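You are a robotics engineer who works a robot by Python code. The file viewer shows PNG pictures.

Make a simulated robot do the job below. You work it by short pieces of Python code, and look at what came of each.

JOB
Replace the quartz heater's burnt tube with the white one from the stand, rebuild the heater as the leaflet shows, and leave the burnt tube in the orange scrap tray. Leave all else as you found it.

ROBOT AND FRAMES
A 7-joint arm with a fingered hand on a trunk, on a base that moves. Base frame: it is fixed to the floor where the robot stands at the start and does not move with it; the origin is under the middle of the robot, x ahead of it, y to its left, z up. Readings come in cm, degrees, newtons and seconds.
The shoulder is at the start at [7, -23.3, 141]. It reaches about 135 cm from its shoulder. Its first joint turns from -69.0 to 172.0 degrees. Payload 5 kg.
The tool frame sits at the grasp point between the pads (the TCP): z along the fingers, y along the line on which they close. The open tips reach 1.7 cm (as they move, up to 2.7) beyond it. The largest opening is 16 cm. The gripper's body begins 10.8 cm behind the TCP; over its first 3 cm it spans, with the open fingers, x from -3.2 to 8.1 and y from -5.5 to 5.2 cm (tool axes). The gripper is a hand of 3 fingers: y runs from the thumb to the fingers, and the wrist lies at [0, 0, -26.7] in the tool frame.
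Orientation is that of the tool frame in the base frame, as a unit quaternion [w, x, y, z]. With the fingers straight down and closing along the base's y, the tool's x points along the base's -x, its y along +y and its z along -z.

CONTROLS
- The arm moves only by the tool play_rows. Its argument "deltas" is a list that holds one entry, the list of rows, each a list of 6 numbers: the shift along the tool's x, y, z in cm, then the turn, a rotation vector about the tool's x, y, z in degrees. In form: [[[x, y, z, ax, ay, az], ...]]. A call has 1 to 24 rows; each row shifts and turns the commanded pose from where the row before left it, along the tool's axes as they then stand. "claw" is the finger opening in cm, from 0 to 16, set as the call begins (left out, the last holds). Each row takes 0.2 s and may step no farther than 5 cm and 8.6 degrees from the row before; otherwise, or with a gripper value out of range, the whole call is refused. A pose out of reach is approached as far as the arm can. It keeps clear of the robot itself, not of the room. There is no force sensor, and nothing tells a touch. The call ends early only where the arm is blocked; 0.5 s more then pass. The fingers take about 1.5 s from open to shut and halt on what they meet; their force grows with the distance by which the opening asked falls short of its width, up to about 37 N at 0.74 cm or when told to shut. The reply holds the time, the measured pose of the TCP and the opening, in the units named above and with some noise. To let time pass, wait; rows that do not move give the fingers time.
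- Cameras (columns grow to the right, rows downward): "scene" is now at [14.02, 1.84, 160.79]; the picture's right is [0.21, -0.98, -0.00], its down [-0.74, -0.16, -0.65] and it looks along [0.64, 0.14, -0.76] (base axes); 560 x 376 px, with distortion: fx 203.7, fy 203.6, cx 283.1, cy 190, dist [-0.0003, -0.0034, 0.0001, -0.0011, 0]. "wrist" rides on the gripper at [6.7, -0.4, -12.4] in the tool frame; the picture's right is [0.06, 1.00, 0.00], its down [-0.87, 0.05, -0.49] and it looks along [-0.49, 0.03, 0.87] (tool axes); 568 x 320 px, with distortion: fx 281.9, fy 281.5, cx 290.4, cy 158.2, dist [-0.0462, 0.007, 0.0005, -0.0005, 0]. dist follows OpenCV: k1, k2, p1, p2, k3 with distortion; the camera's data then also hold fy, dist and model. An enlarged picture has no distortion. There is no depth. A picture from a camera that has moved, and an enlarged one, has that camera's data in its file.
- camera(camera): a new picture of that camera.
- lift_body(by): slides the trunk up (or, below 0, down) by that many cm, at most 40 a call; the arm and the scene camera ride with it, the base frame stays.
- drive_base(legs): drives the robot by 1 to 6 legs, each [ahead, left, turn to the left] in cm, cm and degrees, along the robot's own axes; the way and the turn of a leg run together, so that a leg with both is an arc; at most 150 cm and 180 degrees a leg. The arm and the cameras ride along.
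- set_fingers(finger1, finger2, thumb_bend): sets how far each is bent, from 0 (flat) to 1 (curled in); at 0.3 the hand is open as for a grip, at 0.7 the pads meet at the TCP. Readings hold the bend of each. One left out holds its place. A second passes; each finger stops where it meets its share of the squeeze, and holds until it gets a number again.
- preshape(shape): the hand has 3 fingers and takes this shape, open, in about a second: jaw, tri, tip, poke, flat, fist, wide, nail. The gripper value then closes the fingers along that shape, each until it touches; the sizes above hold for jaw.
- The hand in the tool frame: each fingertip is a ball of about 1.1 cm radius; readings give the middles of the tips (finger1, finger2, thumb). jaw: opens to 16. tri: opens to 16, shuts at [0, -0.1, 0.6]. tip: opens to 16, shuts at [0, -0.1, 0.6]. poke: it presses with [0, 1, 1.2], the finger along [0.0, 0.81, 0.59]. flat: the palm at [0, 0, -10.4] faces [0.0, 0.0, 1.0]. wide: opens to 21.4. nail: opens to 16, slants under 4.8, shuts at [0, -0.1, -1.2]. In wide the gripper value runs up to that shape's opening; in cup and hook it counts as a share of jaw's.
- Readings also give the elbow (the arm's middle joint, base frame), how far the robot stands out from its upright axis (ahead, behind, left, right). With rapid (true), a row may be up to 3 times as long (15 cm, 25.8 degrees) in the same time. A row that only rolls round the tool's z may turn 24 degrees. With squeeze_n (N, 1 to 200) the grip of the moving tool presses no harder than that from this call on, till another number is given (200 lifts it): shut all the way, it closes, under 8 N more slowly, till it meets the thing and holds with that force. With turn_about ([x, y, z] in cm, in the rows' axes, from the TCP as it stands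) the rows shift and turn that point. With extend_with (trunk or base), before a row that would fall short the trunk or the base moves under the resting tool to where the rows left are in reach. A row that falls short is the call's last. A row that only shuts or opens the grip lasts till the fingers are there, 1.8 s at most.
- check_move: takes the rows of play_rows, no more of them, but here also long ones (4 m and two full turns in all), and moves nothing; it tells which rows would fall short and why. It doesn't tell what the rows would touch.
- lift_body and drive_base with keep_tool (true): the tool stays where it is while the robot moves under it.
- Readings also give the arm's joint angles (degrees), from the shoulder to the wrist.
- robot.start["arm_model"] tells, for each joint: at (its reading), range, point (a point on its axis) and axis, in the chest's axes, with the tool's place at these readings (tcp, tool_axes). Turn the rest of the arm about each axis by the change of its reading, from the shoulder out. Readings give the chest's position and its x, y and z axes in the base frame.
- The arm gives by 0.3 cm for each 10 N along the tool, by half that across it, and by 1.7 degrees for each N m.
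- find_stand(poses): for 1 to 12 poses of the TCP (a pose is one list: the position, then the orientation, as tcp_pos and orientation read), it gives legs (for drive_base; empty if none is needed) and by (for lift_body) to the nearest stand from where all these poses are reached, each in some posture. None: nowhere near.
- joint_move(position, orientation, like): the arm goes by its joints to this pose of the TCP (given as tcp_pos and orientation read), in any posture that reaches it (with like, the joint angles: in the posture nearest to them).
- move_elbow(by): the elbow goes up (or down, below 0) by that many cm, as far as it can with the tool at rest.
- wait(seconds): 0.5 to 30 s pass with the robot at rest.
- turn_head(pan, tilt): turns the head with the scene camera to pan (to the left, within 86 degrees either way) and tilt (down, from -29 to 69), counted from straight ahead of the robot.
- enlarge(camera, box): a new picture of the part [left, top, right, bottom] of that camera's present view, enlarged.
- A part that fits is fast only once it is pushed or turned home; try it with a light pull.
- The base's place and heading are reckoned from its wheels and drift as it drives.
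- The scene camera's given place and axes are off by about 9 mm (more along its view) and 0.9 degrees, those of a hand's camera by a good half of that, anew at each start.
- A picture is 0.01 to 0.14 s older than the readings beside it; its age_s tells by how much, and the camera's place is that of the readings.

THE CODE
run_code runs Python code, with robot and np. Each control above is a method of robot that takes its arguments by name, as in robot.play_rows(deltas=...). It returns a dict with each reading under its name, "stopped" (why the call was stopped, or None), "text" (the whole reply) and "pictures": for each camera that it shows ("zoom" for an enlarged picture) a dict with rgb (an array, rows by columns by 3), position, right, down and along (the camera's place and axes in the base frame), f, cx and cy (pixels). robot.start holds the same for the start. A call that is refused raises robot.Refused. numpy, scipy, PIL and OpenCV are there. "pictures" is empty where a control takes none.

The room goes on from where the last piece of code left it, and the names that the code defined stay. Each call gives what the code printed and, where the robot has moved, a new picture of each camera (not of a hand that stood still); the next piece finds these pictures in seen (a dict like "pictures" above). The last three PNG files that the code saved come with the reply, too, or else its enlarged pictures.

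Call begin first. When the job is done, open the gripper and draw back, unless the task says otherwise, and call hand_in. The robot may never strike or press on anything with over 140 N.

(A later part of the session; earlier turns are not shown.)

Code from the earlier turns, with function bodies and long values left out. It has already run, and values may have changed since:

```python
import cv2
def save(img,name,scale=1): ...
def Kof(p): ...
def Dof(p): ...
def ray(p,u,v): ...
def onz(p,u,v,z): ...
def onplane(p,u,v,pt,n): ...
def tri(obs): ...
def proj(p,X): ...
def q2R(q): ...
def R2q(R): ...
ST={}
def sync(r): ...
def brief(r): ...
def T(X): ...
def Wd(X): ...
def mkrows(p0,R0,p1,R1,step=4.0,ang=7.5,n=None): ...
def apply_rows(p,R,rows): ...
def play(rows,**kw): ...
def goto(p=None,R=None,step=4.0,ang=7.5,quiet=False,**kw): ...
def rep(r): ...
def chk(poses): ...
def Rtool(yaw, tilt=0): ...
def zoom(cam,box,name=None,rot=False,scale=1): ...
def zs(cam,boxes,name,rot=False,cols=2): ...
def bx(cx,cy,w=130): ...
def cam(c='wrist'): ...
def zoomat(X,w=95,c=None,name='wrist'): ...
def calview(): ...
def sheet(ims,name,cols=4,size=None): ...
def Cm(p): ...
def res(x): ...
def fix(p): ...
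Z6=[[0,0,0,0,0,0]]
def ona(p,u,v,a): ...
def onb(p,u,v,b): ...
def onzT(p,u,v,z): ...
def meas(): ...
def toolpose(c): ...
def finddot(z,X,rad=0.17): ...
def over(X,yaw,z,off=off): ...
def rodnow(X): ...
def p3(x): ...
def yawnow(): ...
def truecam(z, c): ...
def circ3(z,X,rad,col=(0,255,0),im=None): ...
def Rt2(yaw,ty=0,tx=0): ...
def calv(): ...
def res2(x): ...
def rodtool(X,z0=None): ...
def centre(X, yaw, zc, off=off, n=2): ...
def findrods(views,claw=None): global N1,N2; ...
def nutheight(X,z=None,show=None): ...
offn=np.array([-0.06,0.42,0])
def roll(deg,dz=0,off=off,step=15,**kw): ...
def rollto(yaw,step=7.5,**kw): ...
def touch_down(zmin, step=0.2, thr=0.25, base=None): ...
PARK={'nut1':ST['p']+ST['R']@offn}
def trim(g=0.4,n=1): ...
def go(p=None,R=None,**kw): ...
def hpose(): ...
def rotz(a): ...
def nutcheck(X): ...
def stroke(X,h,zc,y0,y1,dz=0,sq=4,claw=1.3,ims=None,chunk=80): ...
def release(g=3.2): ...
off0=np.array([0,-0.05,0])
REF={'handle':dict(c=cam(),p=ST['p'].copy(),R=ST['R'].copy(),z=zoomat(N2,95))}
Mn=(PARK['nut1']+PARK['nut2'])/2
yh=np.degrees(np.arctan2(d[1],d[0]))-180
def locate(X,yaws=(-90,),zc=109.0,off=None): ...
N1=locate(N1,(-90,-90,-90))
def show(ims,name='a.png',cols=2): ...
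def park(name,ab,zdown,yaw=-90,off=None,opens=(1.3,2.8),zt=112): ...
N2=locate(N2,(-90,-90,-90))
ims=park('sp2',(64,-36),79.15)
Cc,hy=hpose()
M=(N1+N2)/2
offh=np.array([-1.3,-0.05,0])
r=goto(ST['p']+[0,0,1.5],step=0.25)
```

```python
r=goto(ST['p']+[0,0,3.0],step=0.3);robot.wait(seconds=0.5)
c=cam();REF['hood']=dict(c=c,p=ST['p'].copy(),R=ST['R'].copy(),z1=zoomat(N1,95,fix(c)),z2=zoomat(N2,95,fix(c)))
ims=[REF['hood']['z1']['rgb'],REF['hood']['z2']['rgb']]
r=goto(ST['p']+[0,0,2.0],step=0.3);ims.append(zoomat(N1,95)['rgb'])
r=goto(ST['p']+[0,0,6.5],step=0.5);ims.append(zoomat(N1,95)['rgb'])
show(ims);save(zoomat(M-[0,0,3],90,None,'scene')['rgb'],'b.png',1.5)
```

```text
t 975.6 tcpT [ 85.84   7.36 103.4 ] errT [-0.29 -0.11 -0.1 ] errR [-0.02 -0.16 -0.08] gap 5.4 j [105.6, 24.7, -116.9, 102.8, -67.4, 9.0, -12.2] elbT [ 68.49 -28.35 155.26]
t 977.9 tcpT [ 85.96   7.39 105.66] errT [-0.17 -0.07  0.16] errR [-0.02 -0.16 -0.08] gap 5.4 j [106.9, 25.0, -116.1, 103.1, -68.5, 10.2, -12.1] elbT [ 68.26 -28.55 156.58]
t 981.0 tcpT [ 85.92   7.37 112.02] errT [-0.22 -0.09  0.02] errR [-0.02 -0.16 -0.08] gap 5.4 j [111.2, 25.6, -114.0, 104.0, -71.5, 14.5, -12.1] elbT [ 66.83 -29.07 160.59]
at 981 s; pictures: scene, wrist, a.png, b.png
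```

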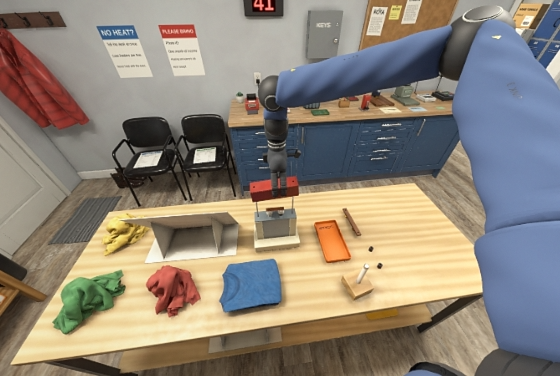

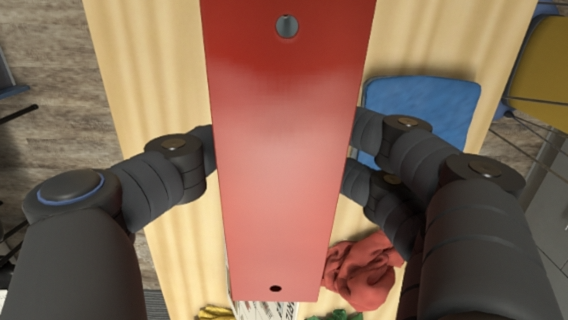

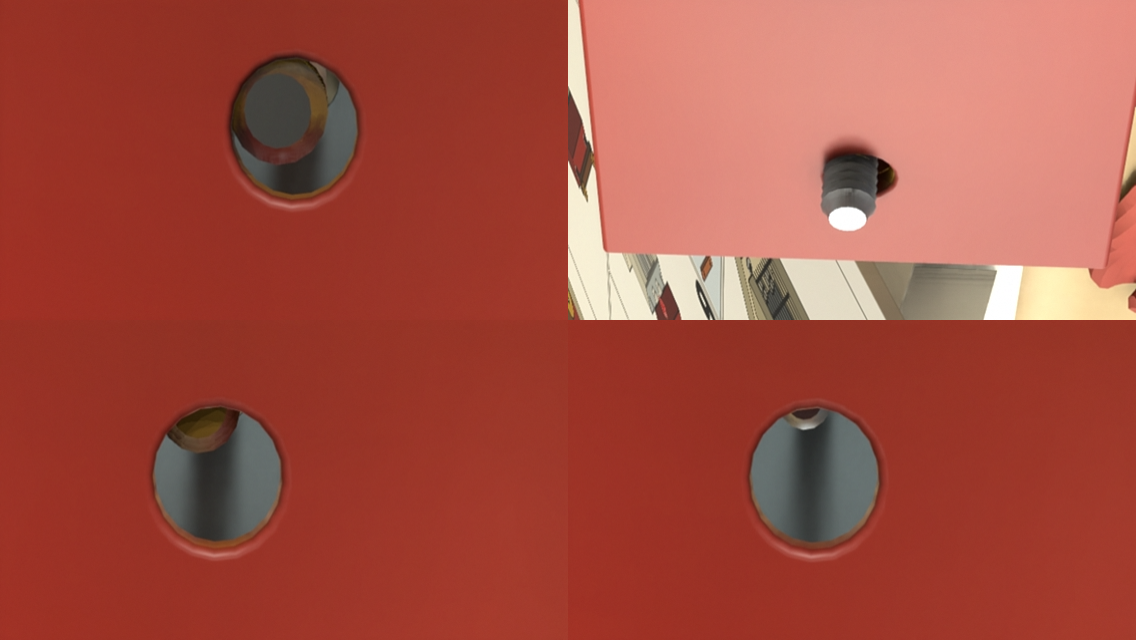

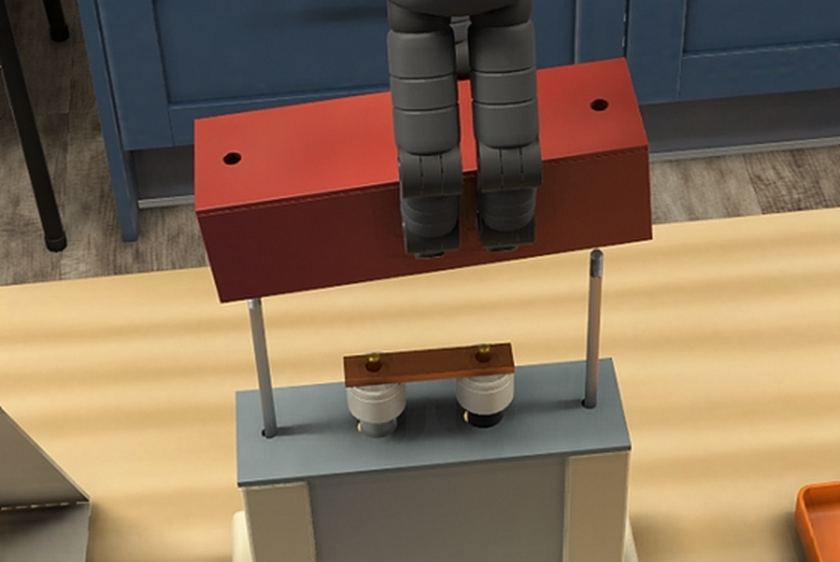

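```python
goto(ST['p']+[0,0,5],step=1.2,quiet=True,squeeze_n=25,claw=4.6)
X=Wd([82,-52,0])
goto(*over(X,-90,117,offh),step=3,quiet=True);ims=[cam()['rgb']]
go(*over(X,-90,85,offh),step=3);ims.append(cam()['rgb'])
ims.append(zoomat(X+[0,0,82],80,None,'scene')['rgb'])
goto(*over(X,-90,81.6,offh),step=0.7,quiet=True)
r=touch_down(80.4,thr=0.2,base=0)
ims.append(cam()['rgb']);show(ims)
```

```text
[(np.float64(81.4), np.float64(0.1)), (np.float64(81.2), np.float64(-0.02)), (np.float64(81.0), np.float64(0.13)), (np.float64(80.8), np.float64(0.06)), (np.float64(80.6), np.float64(0.11)), (np.float64(80.4), np.float64(0.38))]
at 996 s; pictures: scene, wrist, a.png
```

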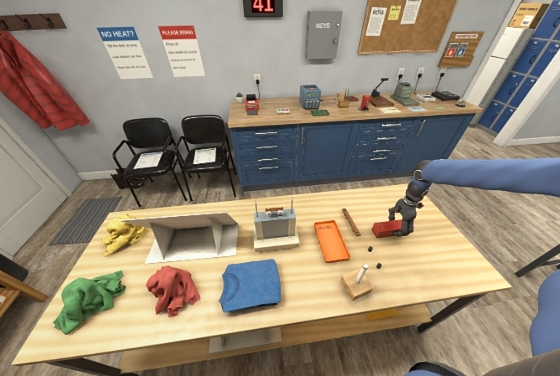

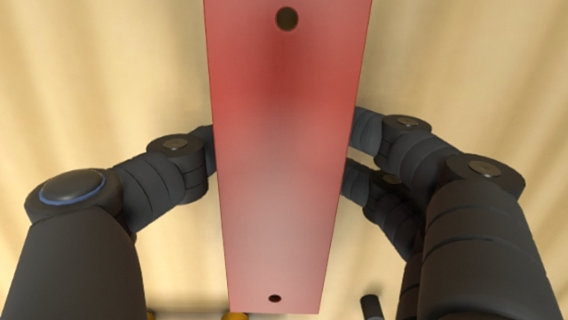

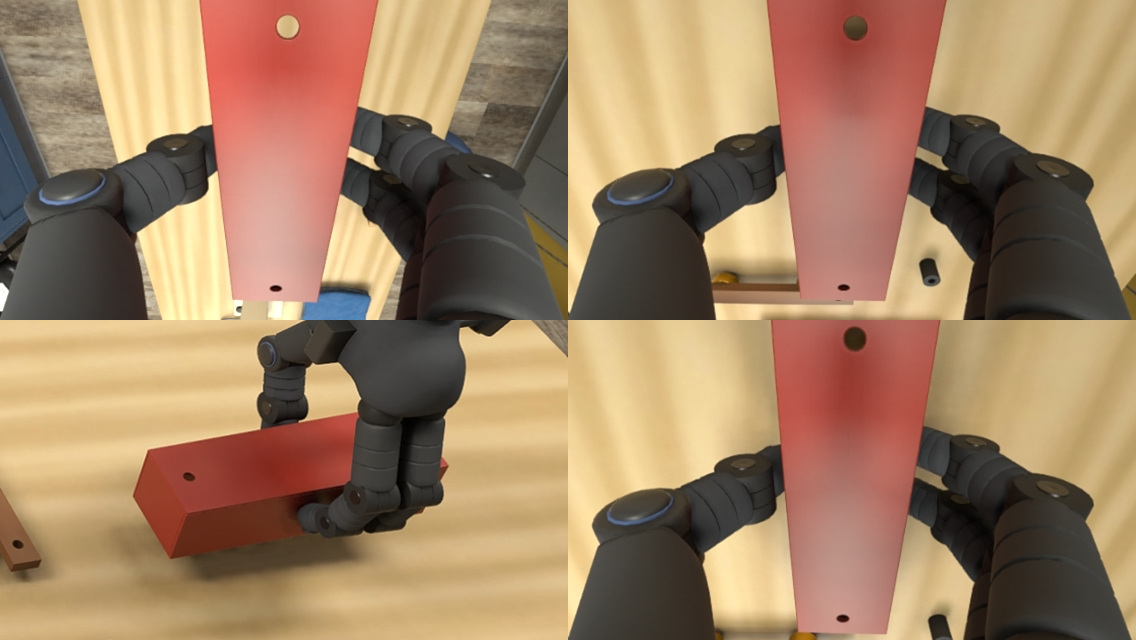

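```python
goto(ST['p']+[0,0,0.3],quiet=True);PARK['hood']=(ST['p'].copy(),ST['R'].copy())
play(Z6*3,claw=8);goto(ST['p']+[0,0,8],step=1.5,quiet=True)
go(Wd([84,-35,113]),Rtool(-90));go(Wd([86,5,112]),claw=10)
findrods([(Wd([86,4,111]),-90),(Wd([86,3,112]),-90)]);Cc,hy=hpose();print(Cc,hy);M=(N1+N2)/2
go(*over(M,-90+hy,109,off0));V1=fix(zoomat(M-[0,0,6],170))
go(*over(M,-180+hy,107,off0),claw=4);V2=fix(zoomat(M-[0,0,6],170))
go(Wd([75,8.8,101]),Rtool(-180+hy,-35));play(Z6*3,claw=12);V3=fix(zoomat(M-[0,0,8],170));V3c=fix(cam())
save(V1['rgb'],'a.png',2);save(V2['rgb'],'b.png',2);save(V3['rgb'],'c.png',2)
```

```text
2 [ 86.06   0.93 105.5 ] [0.03 0.05 0.  ]
2 [ 86.37  16.64 105.5 ] [0.06 0.13 0.  ]
[ 86.21   8.78 105.5 ] -1.1381181608775834
at 1018 s; pictures: scene, wrist, a.png, b.png, c.png
```

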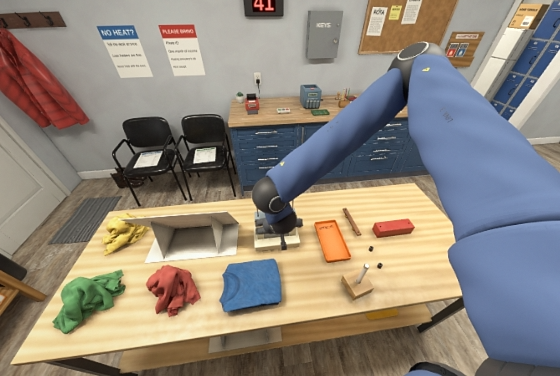

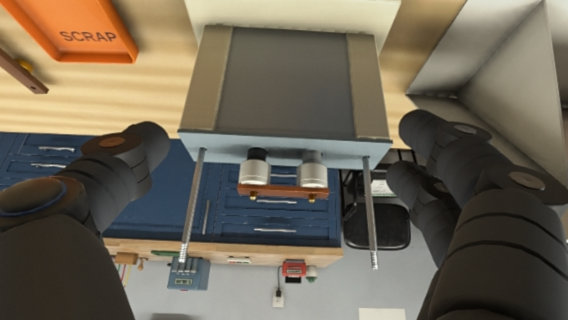

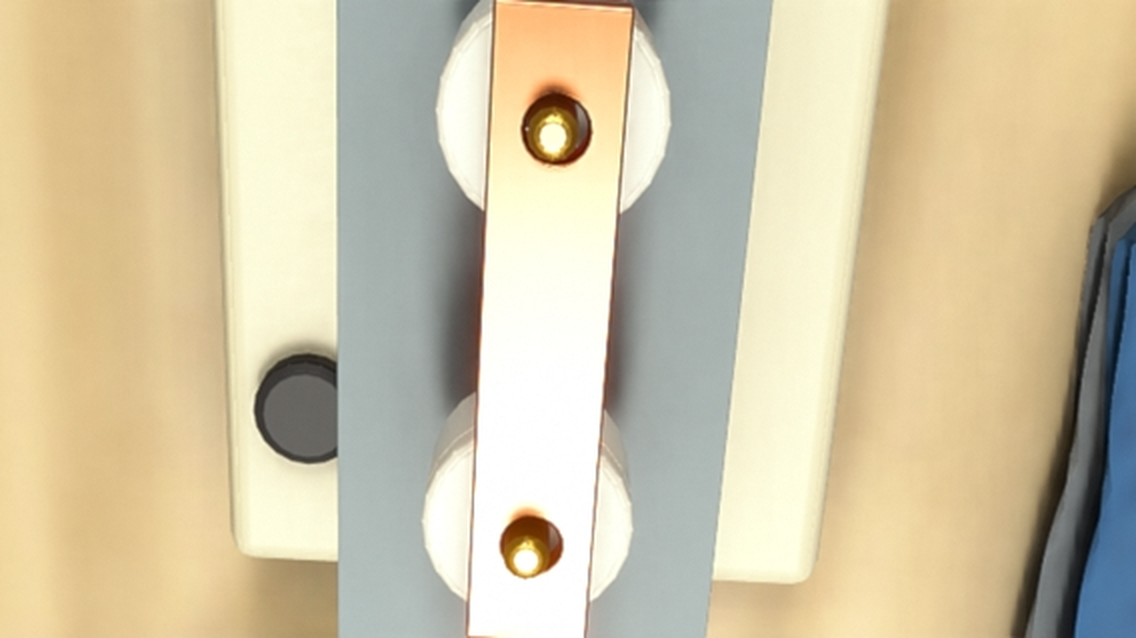

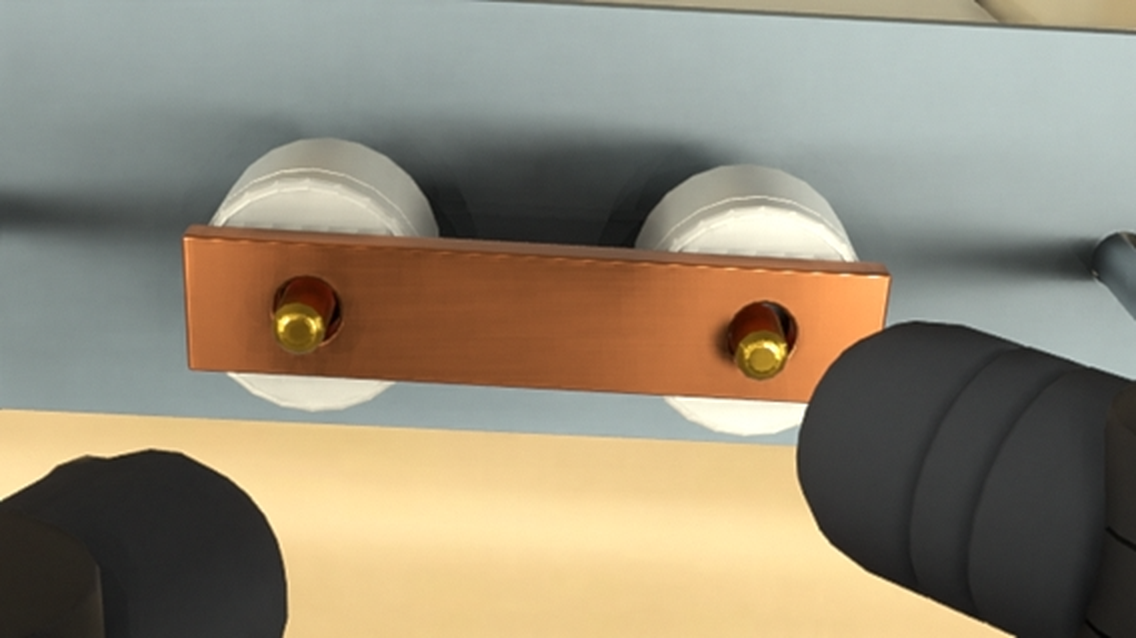

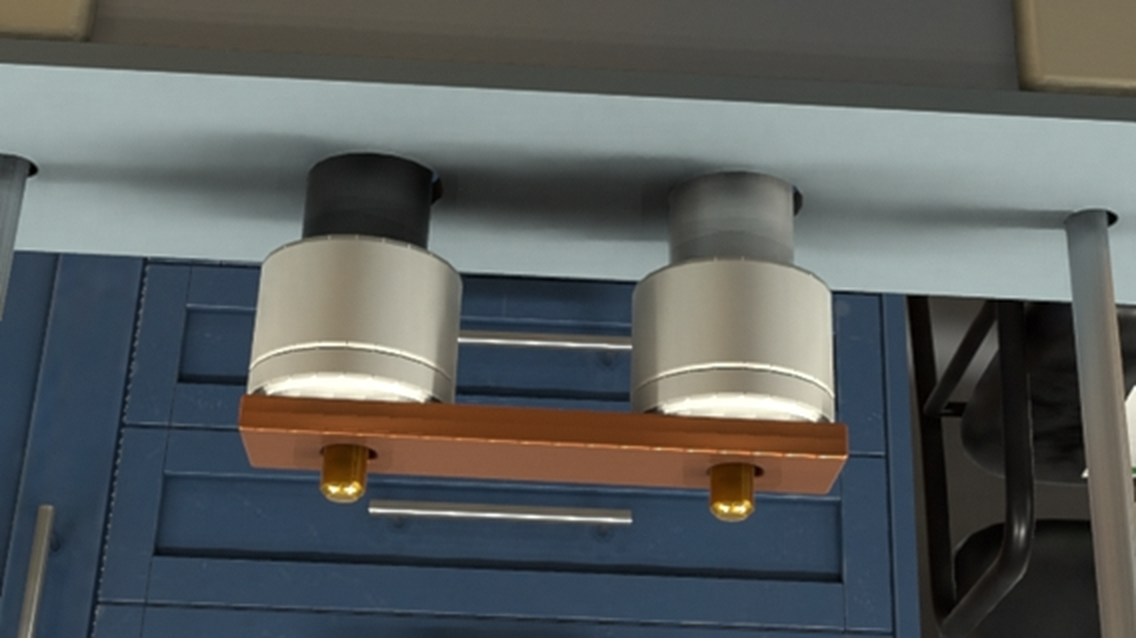

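```python
def px(u,v): return (u/2-0.25,v/2-0.25)
X1,e1=tri([(V1,*px(552,137)),(V2,*px(299,326)),(V3,*px(342,495))]);X2,e2=tri([(V1,*px(525,560)),(V2,*px(762,355)),(V3,*px(731,514))])
print('pins',T(X1),e1,T(X2),e2,np.linalg.norm(X1-X2))
X,e=tri([(V1,*px(633,8)),(V2,*px(185,238)),(V3,*px(238,428))]);print('link corner near R',T(X),e)
X,e=tri([(V1,*px(495,3)),(V2,*px(188,368)),(V3,*px(252,467))]);print('link corner far R',T(X),e)
X,e=tri([(V2,*px(890,277)),(V3,*px(847,456))]);print('link corner near L',T(X),e);an=T(X)[0]
print('link bottom',ona(V3,*px(241,396),an-0.1),ona(V3,*px(847,425),an))
a1=T(X1)[0]
print('cap1 top L,R',ona(V3,*px(247,402),a1),ona(V3,*px(455,412),a1),'bottom',ona(V3,*px(261,270),a1),ona(V3,*px(462,280),a1))
print('tube1 at plate',ona(V3,*px(307,178),a1),ona(V3,*px(433,184),a1),'hole edge',ona(V3,*px(442,187),a1))
a2=T(X2)[0]
print('tube2 at plate',ona(V3,*px(668,197),a2),ona(V3,*px(794,203),a2),'hole edge',ona(V3,*px(803,203),a2))
print('link hole',onzT(V1,*px(521,130),99.6),onzT(V1,*px(592,130),99.6),'pin',onzT(V2,*px(275,326),100.1),onzT(V2,*px(324,328),100.1))
print('plate edge',ona(V3,*px(568,92),83.3),ona(V3,*px(568,64),83.3))
```

```text
pins [ 85.97   6.21 100.07] [0.08 0.1  0.03] [ 86.14  11.36 100.08] [0.08 0.09 0.02] 5.150615833482641
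link corner near R [85.14  4.9  99.49] [0.05 0.05 0.02]
link corner far R [86.66  4.87 99.53] [0.08 0.09 0.01]
link corner near L [85.3  12.77 99.52] [0.03 0.03]
link bottom [85.2   4.87 99.05] [85.3  12.82 99.09]
cap1 top L,R [85.97  4.82 98.85] [85.97  7.62 98.88] bottom [85.97  4.8  96.9 ] [85.97  7.6  96.94]
tube1 at plate [85.97  5.3  95.44] [85.97  7.1  95.46] hole edge [85.97  7.23 95.5 ]
tube2 at plate [86.14 10.47 95.43] [86.14 12.28 95.44] hole edge [86.14 12.41 95.44]
link hole [86.41  6.26 99.6 ] [85.59  6.23 99.6 ] pin [ 85.86   5.94 100.1 ] [ 85.87   6.48 100.1 ]
plate edge [83.3   8.98 95.38] [83.3   8.97 94.96]
at 1018 s; pictures: none, as the robot has not moved
```

```python
P1,P2=X1.copy(),X2.copy()
go(Wd([70,3,108]),Rtool(-135),claw=4);go(Wd([63,-3,100]),Rtool(-90))
robot.preshape(shape='nail');play(Z6*4,claw=1.6)
go(Wd([63,-3,82]));go(Wd([63,-3,78.2]),step=1.5);go(Wd([63,-3,77.9]))
ims=[cam()['rgb']]
r=touch_down(76.4,step=0.15,thr=0.35,base=0);print(r['fingertips'])
ims.append(zoomat(ST['p'],60,None,'scene')['rgb'])
goto(ST['p']+[0,0,3],quiet=True)
show(ims)
```

```text
[(np.float64(77.79), np.float64(-0.09)), (np.float64(77.64), np.float64(-0.13)), (np.float64(77.49), np.float64(-0.07)), (np.float64(77.34), np.float64(0.02)), (np.float64(77.19), np.float64(-0.08)), (np.float64(77.04), np.float64(0.06)), (np.float64(76.89), np.float64(-0.01)), (np.float64(76.74), np.float64(0.02)), (np.float64(76.59), np.float64(0.14)), (np.float64(76.44), np.float64(0.27)), (np.float64(76.29), np.float64(0.46))]
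[[1.51, 1.8, -1.16], [-1.55, 1.8, -1.12], [0.0, -1.94, -1.42]]
at 1039 s; pictures: scene, wrist, a.png
```

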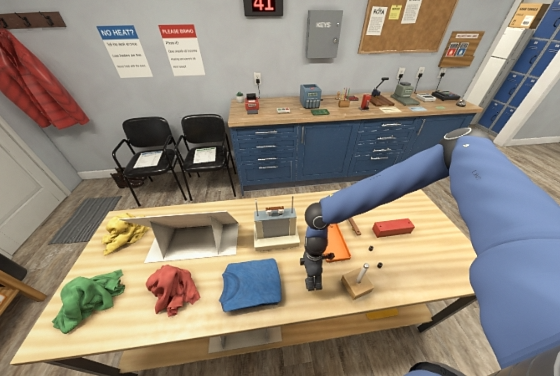

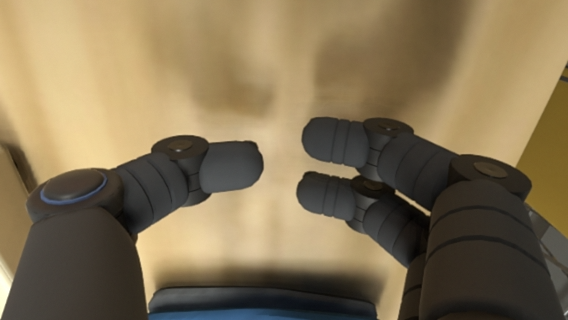

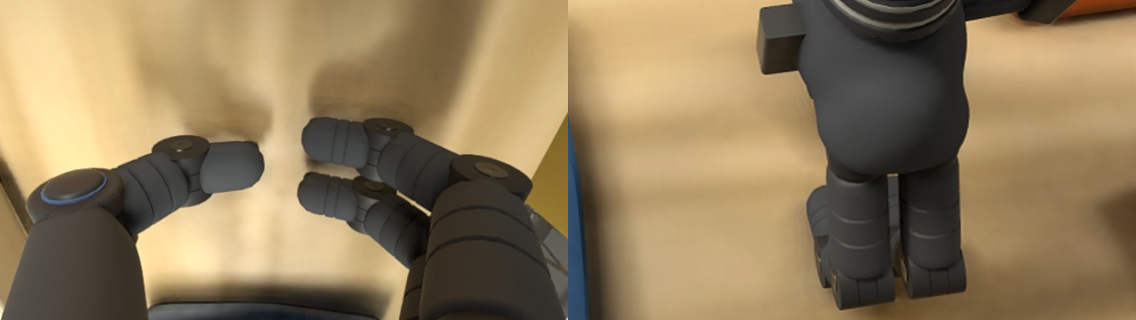

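```python
go(Wd([66,-3,108]),Rtool(-90));go(*over(N1,-90,109,np.array([0,-1.7,0])))
for o in ([0,-1.7,0],[1.5,1.55,0]):
    o=np.array(o);go(*over(N1,-90,107,o));go(*over(N1,-90,106.2,o));go(*over(N1,-90,106.0,o))
    r=touch_down(104.9,step=0.12,thr=0.3,base=0)
    goto(ST['p']+[0,0,2],quiet=True)
go(*over(N1,-90,109,offn));save(cam()['rgb'],'a.png')
```

```text
[(np.float64(105.88), np.float64(0.07)), (np.float64(105.76), np.float64(-0.03)), (np.float64(105.64), np.float64(-0.13)), (np.float64(105.52), np.float64(-0.0)), (np.float64(105.4), np.float64(0.09)), (np.float64(105.28), np.float64(0.19)), (np.float64(105.16), np.float64(0.17)), (np.float64(105.04), np.float64(0.27)), (np.float64(104.92), np.float64(0.38))]
[(np.float64(105.88), np.float64(-0.01)), (np.float64(105.76), np.float64(0.06)), (np.float64(105.64), np.float64(-0.08)), (np.float64(105.52), np.float64(0.15)), (np.float64(105.4), np.float64(0.03)), (np.float64(105.28), np.float64(0.11)), (np.float64(105.16), np.float64(0.24)), (np.float64(105.04), np.float64(0.35))]
at 1064 s; pictures: scene, wrist, a.png
```

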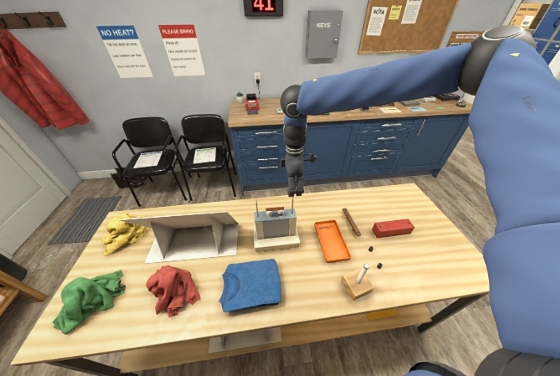

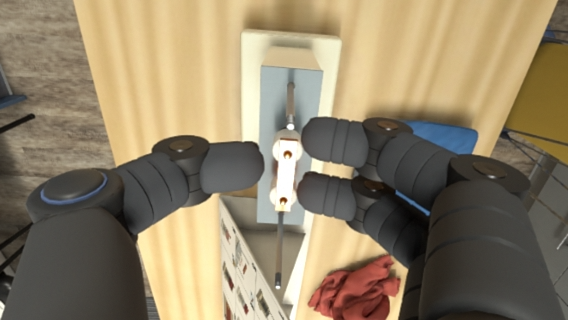

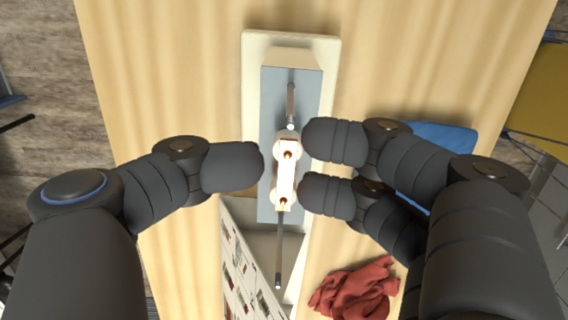

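```python
Lc=Wd([86.0,8.8,99.3]);ly=-90-1.3;offl=np.array([0,-0.06,0])
play(Z6*3,claw=1.9)
go(*over(Lc,ly,108,offl));go(*over(Lc,ly,102,offl),step=1.5);go(*over(Lc,ly,100.6,offl),step=1)
c=cam();P,R=toolpose(c);z=fix(zoomat(Lc,190,fix(c)));im=z['rgb'].copy()
def draw(z,pts,im=None,col=(0,255,0),closed=True):
    im=z['rgb'].copy() if im is None else im
    cv2.polylines(im,[np.round(proj(z,np.array(pts))*8).astype(np.int32)],closed,col,1,cv2.LINE_AA,3);return im
def rect(C,R,hx,hy_): return [C+R@np.array([sx*hx,sy*hy_,0]) for sx,sy in ((1,1),(1,-1),(-1,-1),(-1,1))]
def ring(C,r,n=40): t=np.linspace(0,2*np.pi,n,endpoint=False);return C+np.c_[r*np.cos(t),r*np.sin(t),0*t]
C=P+R@offl;C[2]=99.52
save(draw(z,rect(C,R,3.95,0.775)),'a.png',2)
```

```text
at 1070 s; pictures: scene, wrist, a.png
```

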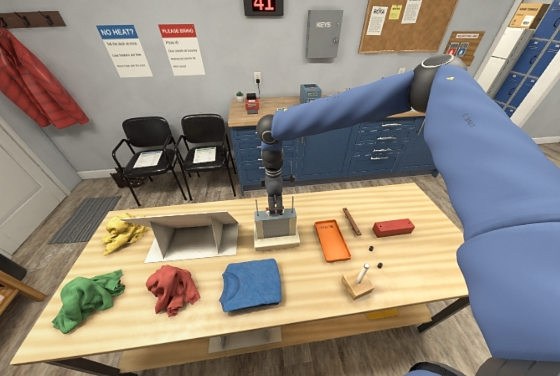

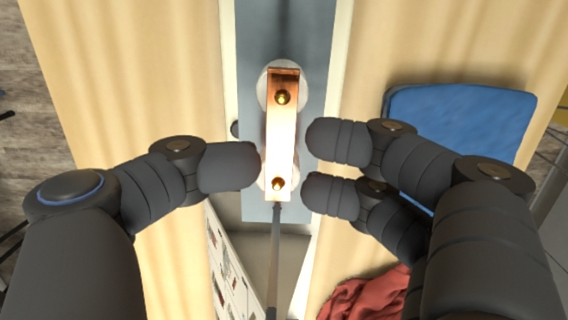

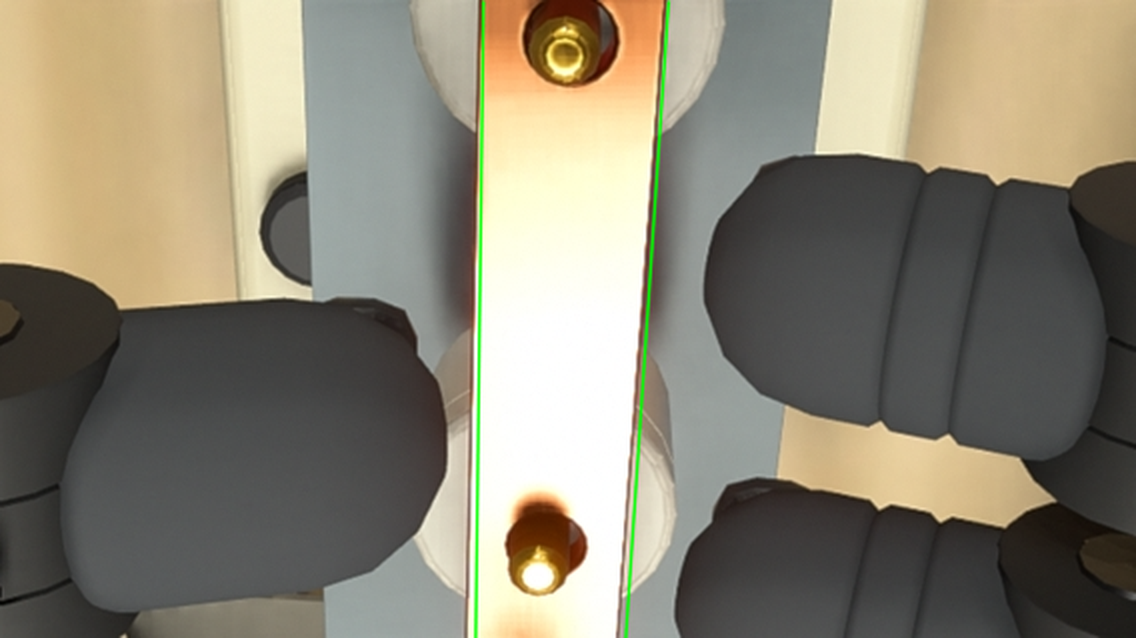

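```python
r=goto(*over(Lc,ly,99.05,offl),step=0.3);ims=[zoomat(Lc,230)['rgb']]
r=play(Z6*7,claw=0.4,squeeze_n=4);print(r['finger_gap'],r['fingertips']);ims.append(zoomat(Lc,230)['rgb'])
r=goto(ST['p']+[0,0,0.5],step=0.15);print(r['finger_gap'],r['fingertips']);ims.append(zoomat(Lc,230)['rgb'])
ims.append(zoomat(Lc,60,None,'scene')['rgb']);show(ims)
```

```text
t 1071.6 tcpT [86.01  8.75 98.87] errT [ 0.07 -0.05 -0.18] errR [-0.21  0.27 -0.  ] gap 1.86 j [101.0, 23.5, -115.5, 100.6, -67.7, 6.0, -12.6] elbT [ 69.42 -27.42 150.86]
0.91 [[1.48, 1.42, -1.27], [-1.53, 1.33, -1.28], [0.0, -1.76, -1.27]]
t 1074.5 tcpT [85.89  8.92 99.36] errT [-0.05  0.12 -0.19] errR [-0.21  0.27 -0.  ] gap 0.86 j [101.2, 23.5, -115.3, 100.7, -68.0, 6.1, -12.5] elbT [ 69.52 -27.34 151.66]
0.86 [[1.58, 1.41, -1.01], [-1.53, 1.33, -1.28], [0.0, -1.76, -1.27]]
at 1075 s; pictures: scene, wrist, a.png
```

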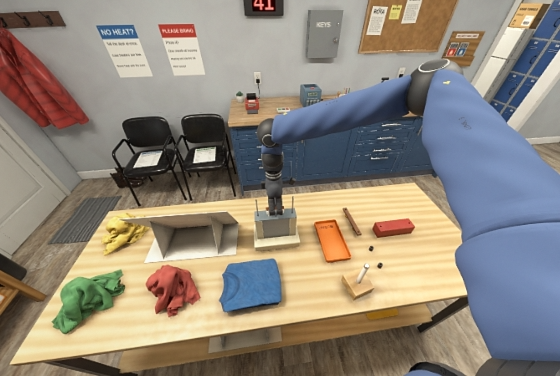

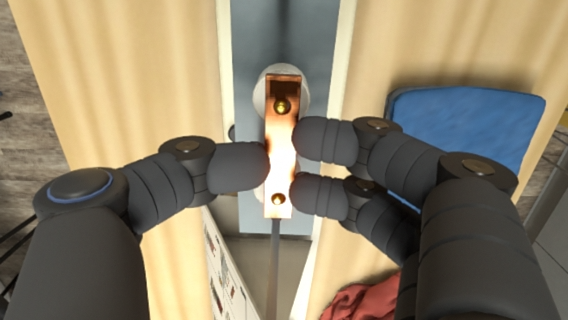

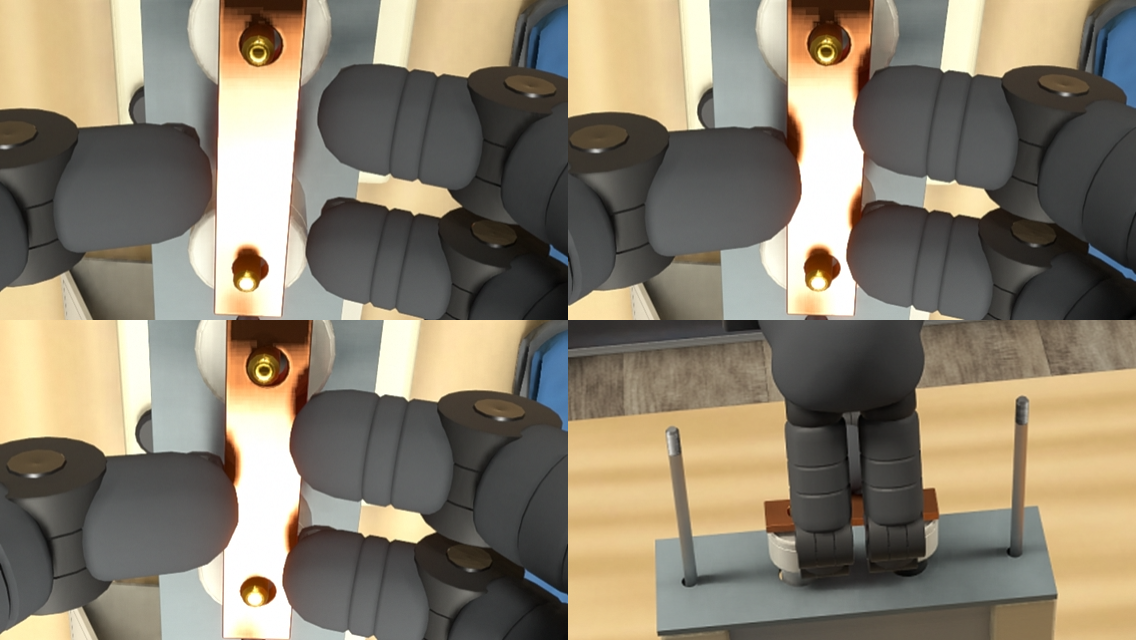

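```python
r=goto(ST['p']+[0,0,0.8],step=0.2);robot.wait(seconds=0.5)
c=cam();REF['link']=dict(c=c,p=ST['p'].copy(),R=ST['R'].copy());ims=[c['rgb']]
goto(ST['p']+[0,0,2],step=0.5,quiet=True)
go(Wd([76,8.8,102.5]),step=1.5);ims.append(cam()['rgb'])
X=Wd([63,-3,0])
go(*over(X,-90,98,offl),step=2);go(*over(X,-90,80,offl),step=2.5);go(*over(X,-90,77.5,offl),step=1)
r=goto(*over(X,-90,76.8,offl),step=0.2);PARK['link']=(ST['p'].copy(),ST['R'].copy());ims.append(cam()['rgb'])
play(Z6*2,claw=1.4,squeeze_n=20);play(Z6*2,claw=2.6)
goto(ST['p']+[0,0,4],step=1,quiet=True);ims.append(cam()['rgb'])
show(ims)
```

```text
t 1075.6 tcpT [ 85.99   8.84 100.19] errT [ 0.05  0.04 -0.16] errR [-0.21  0.27 -0.  ] gap 0.84 j [101.8, 23.7, -115.0, 101.0, -68.4, 6.6, -12.4] elbT [ 69.42 -27.64 151.94]
t 1087.6 tcpT [63.02 -3.06 77.1 ] errT [ 0.08 -0.06  0.3 ] errR [-0.02 -0.16  0.07] gap 0.87 j [83.5, 36.7, -125.6, 119.4, -56.8, -23.4, -12.5] elbT [ 63.79 -39.16 135.89]
at 1092 s; pictures: scene, wrist, a.png
```

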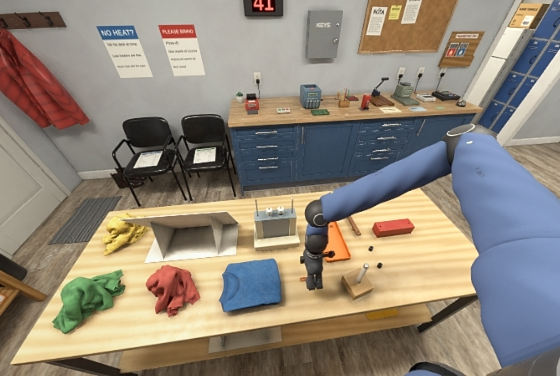

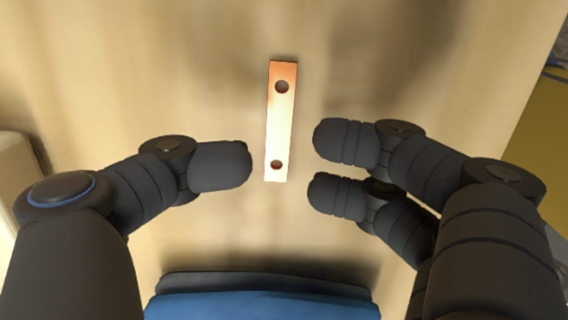

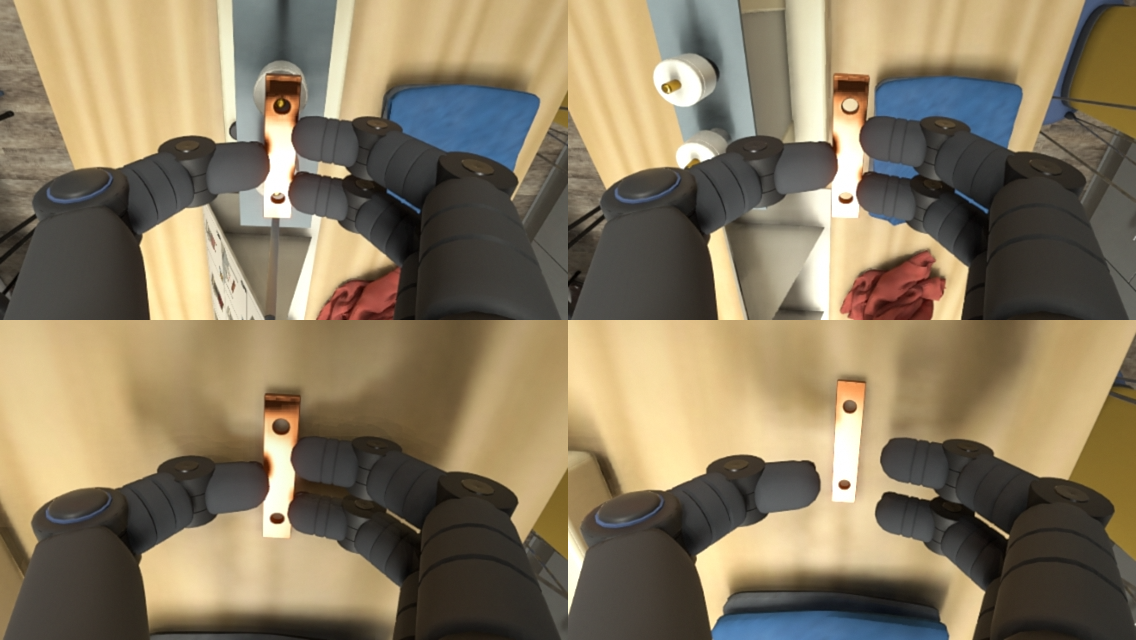

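```python
go(Wd([66,-3,100]),Rtool(-90));robot.preshape(shape='jaw');play(Z6*4,claw=3.6)
go(Wd([74,6.2,108]));go(*over(P1,-91,108,offn));go(*over(P1,-91,102,offn),step=1.5)
c=cam();P,R=toolpose(c);z=fix(zoomat(P1,150,fix(c)));C=P+R@offn;C[2]=99.0
im=draw(z,ring(C,1.4));C[2]=100.07;im=draw(z,ring(C,0.27),im);ims=[im]
r=goto(*over(P1,-91,99.05,offn),step=0.7)
r=play(Z6*7,claw=1.3,squeeze_n=5);print(r['finger_gap'],r['fingertips']);ims.append(zoomat(P1,170)['rgb'])
r=goto(ST['p']+[0,0,0.8],step=0.2);print(r['finger_gap'],r['fingertips']);ims.append(zoomat(P1,170)['rgb'])
ims.append(zoomat(P1,60,None,'scene')['rgb']);show(ims)
```

```text
t 1105.7 tcpT [86.29  6.08 99.18] errT [-0.1  -0.07  0.13] errR [-0.   0.  -0.3] gap 3.6 j [101.6, 25.9, -116.2, 101.4, -67.4, 5.8, -14.3] elbT [ 68.6  -29.24 151.64]
2.0 [[1.51, 2.03, 0.64], [-1.51, 2.15, 0.55], [0.01, -2.08, 0.47]]
t 1109.3 tcpT [86.32  6.13 99.97] errT [-0.06 -0.01  0.12] errR [-0.02 -0.16 -0.3 ] gap 2.0 j [102.1, 26.0, -115.9, 101.5, -67.9, 6.2, -14.2] elbT [ 68.71 -29.5  151.88]
2.0 [[1.51, 2.03, 0.64], [-1.51, 2.15, 0.55], [0.01, -2.08, 0.47]]
at 1109 s; pictures: scene, wrist, a.png
```

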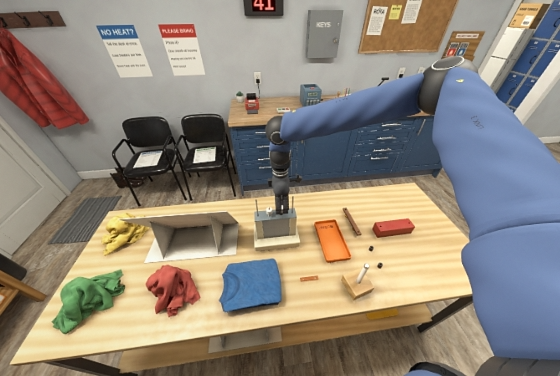

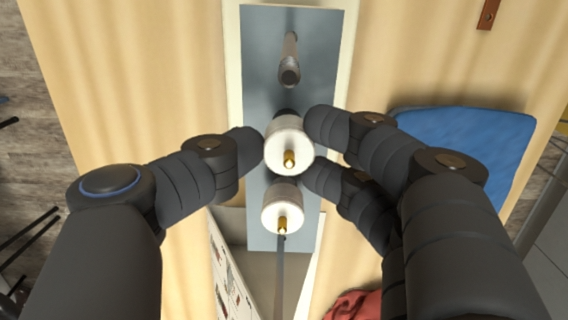

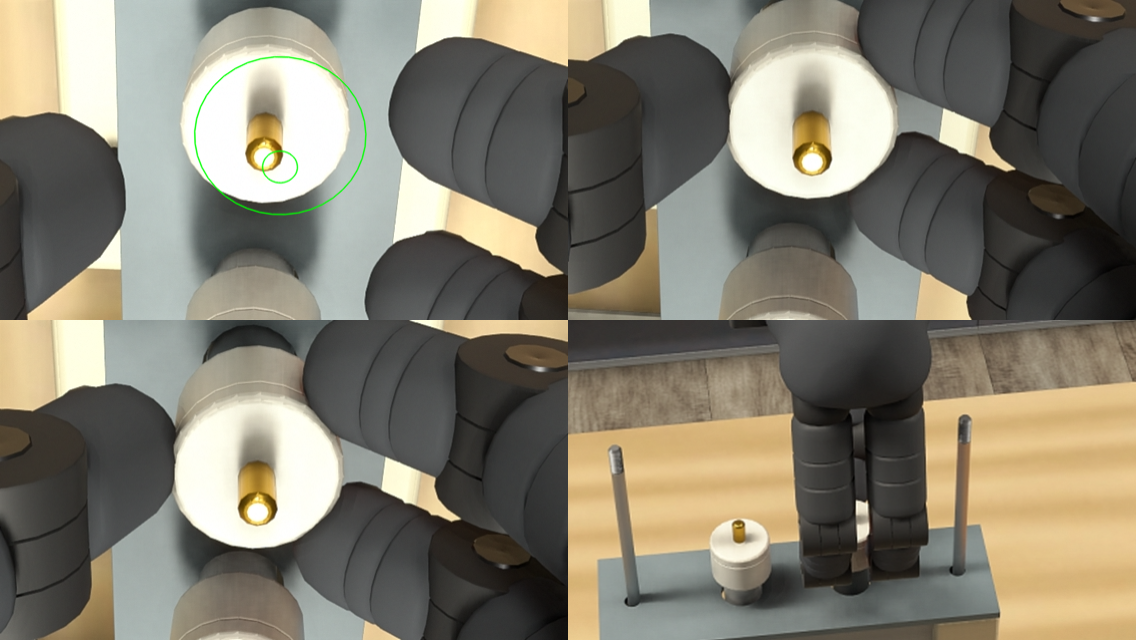

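```python
goto(ST['p']+[0,0,1.4],step=0.25,quiet=True);ims=[zoomat(P1,60,None,'scene')['rgb']]
goto(ST['p']+[0,0,2.0],step=0.5,quiet=True);ims.append(zoomat(P1,60,None,'scene')['rgb'])
go(Wd([76,6,103.5]),step=1.5)
ims+=park('cap',(72,-3),78.98,opens=(2.4,3.6),zt=100)
show(ims)
go(Wd([74,0,108]));go(*over(P1,-91,108,offn));U1=fix(zoomat(P1-[0,0,2],130))
go(*over(P1,-91,103,offn));U2=fix(zoomat(P1-[0,0,2],130))
go(Wd([75,8.8,108]),Rtool(-150));go(Wd([75,8.8,101]),Rtool(-181,-35));play(Z6*3,claw=12);U3=fix(zoomat(M-[0,0,8],170))
sheet([U1['rgb'],U2['rgb']],'b.png',2);save(U3['rgb'],'c.png',2)
```

```text
t 1121.1 tcpT [72.35 -3.11 78.99] errT [-0.07 -0.05  0.01] errR [-0.09 -0.07  0.  ] gap 2.0 j [85.9, 35.2, -123.3, 110.0, -57.2, -15.1, -18.4] elbT [ 64.96 -37.86 138.54]
at 1139 s; pictures: scene, wrist, a.png, b.png, c.png
```

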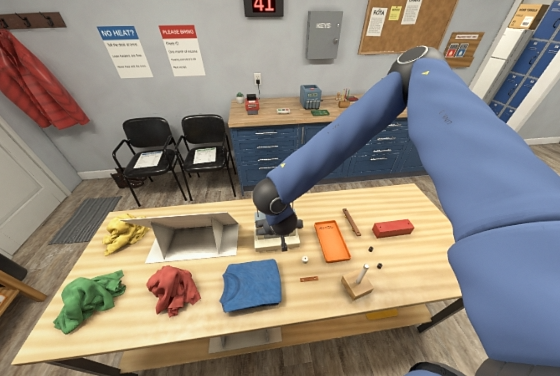

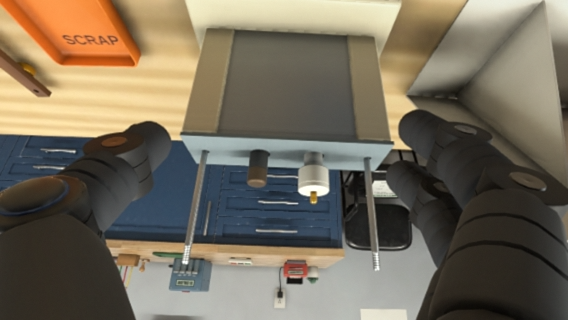

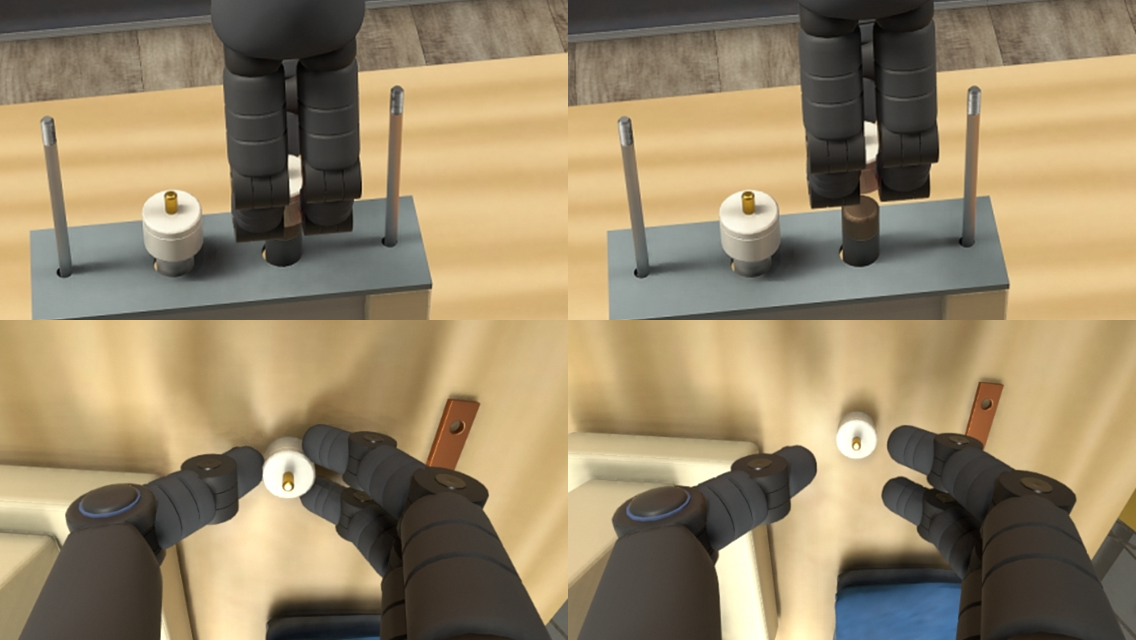

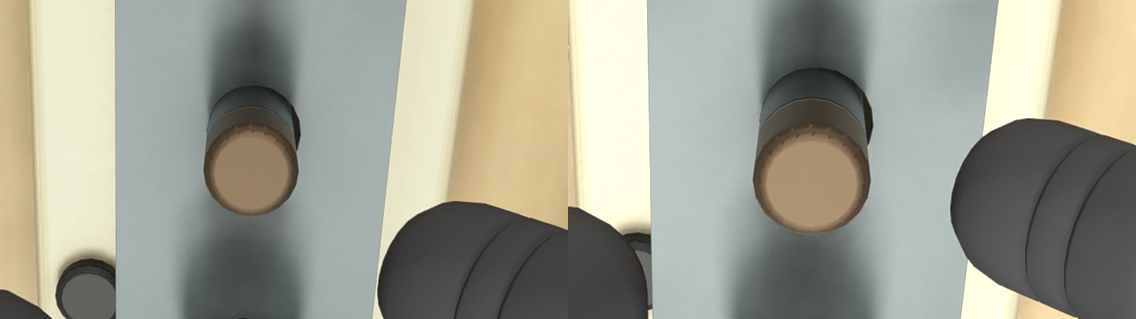

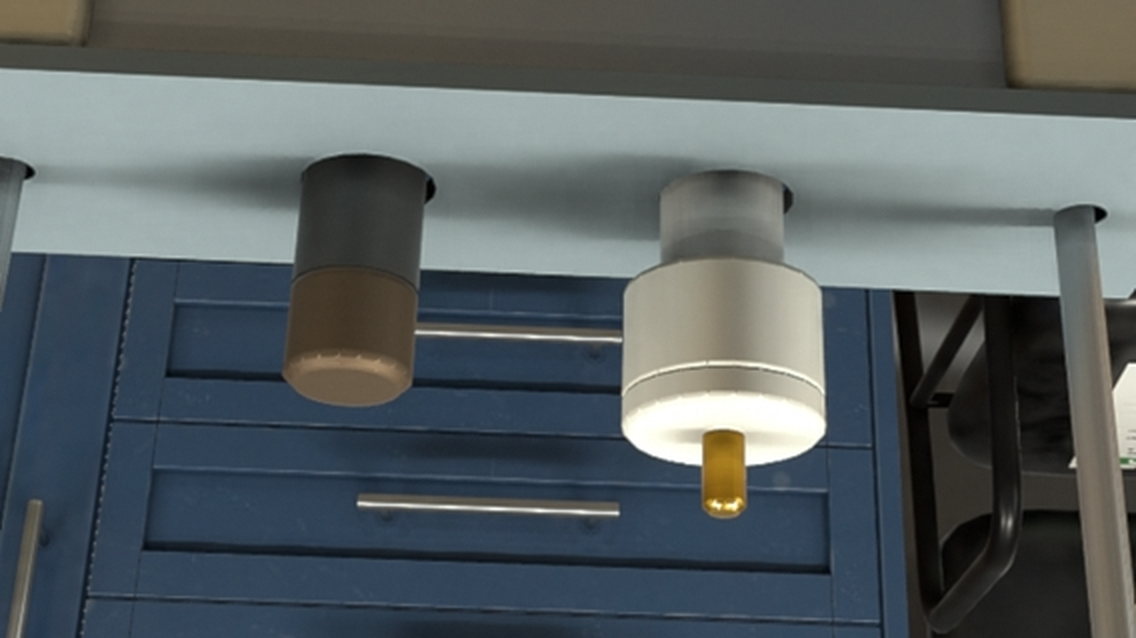

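```python
TB,e=tri([(U1,251,172),(U2,812-568,184),(U3,*px(347,384))]);print('tube top',T(TB),e)
print('dia',onzT(U2,753-568,180,T(TB)[2]-0.15),onzT(U2,871-568,180,T(TB)[2]-0.15))
go(Wd([72,0,112]),Rtool(-160));go(Wd([76,-18,108]),Rtool(-180));TV1=fix(cam())
go(Wd([60,-26,106]),Rtool(-90));TV2=fix(cam())
go(Wd([52,-20,106]),Rtool(-180));TV3=fix(cam())
save(TV1['rgb'],'a.png',2);save(TV2['rgb'],'b.png',2);save(TV3['rgb'],'c.png',2)
```

```text
tube top [86.14  6.14 98.44] [0.06 0.08 0.02]
dia [87.06  6.25 98.29] [85.27  6.19 98.29]
at 1150 s; pictures: scene, wrist, a.png, b.png, c.png
```

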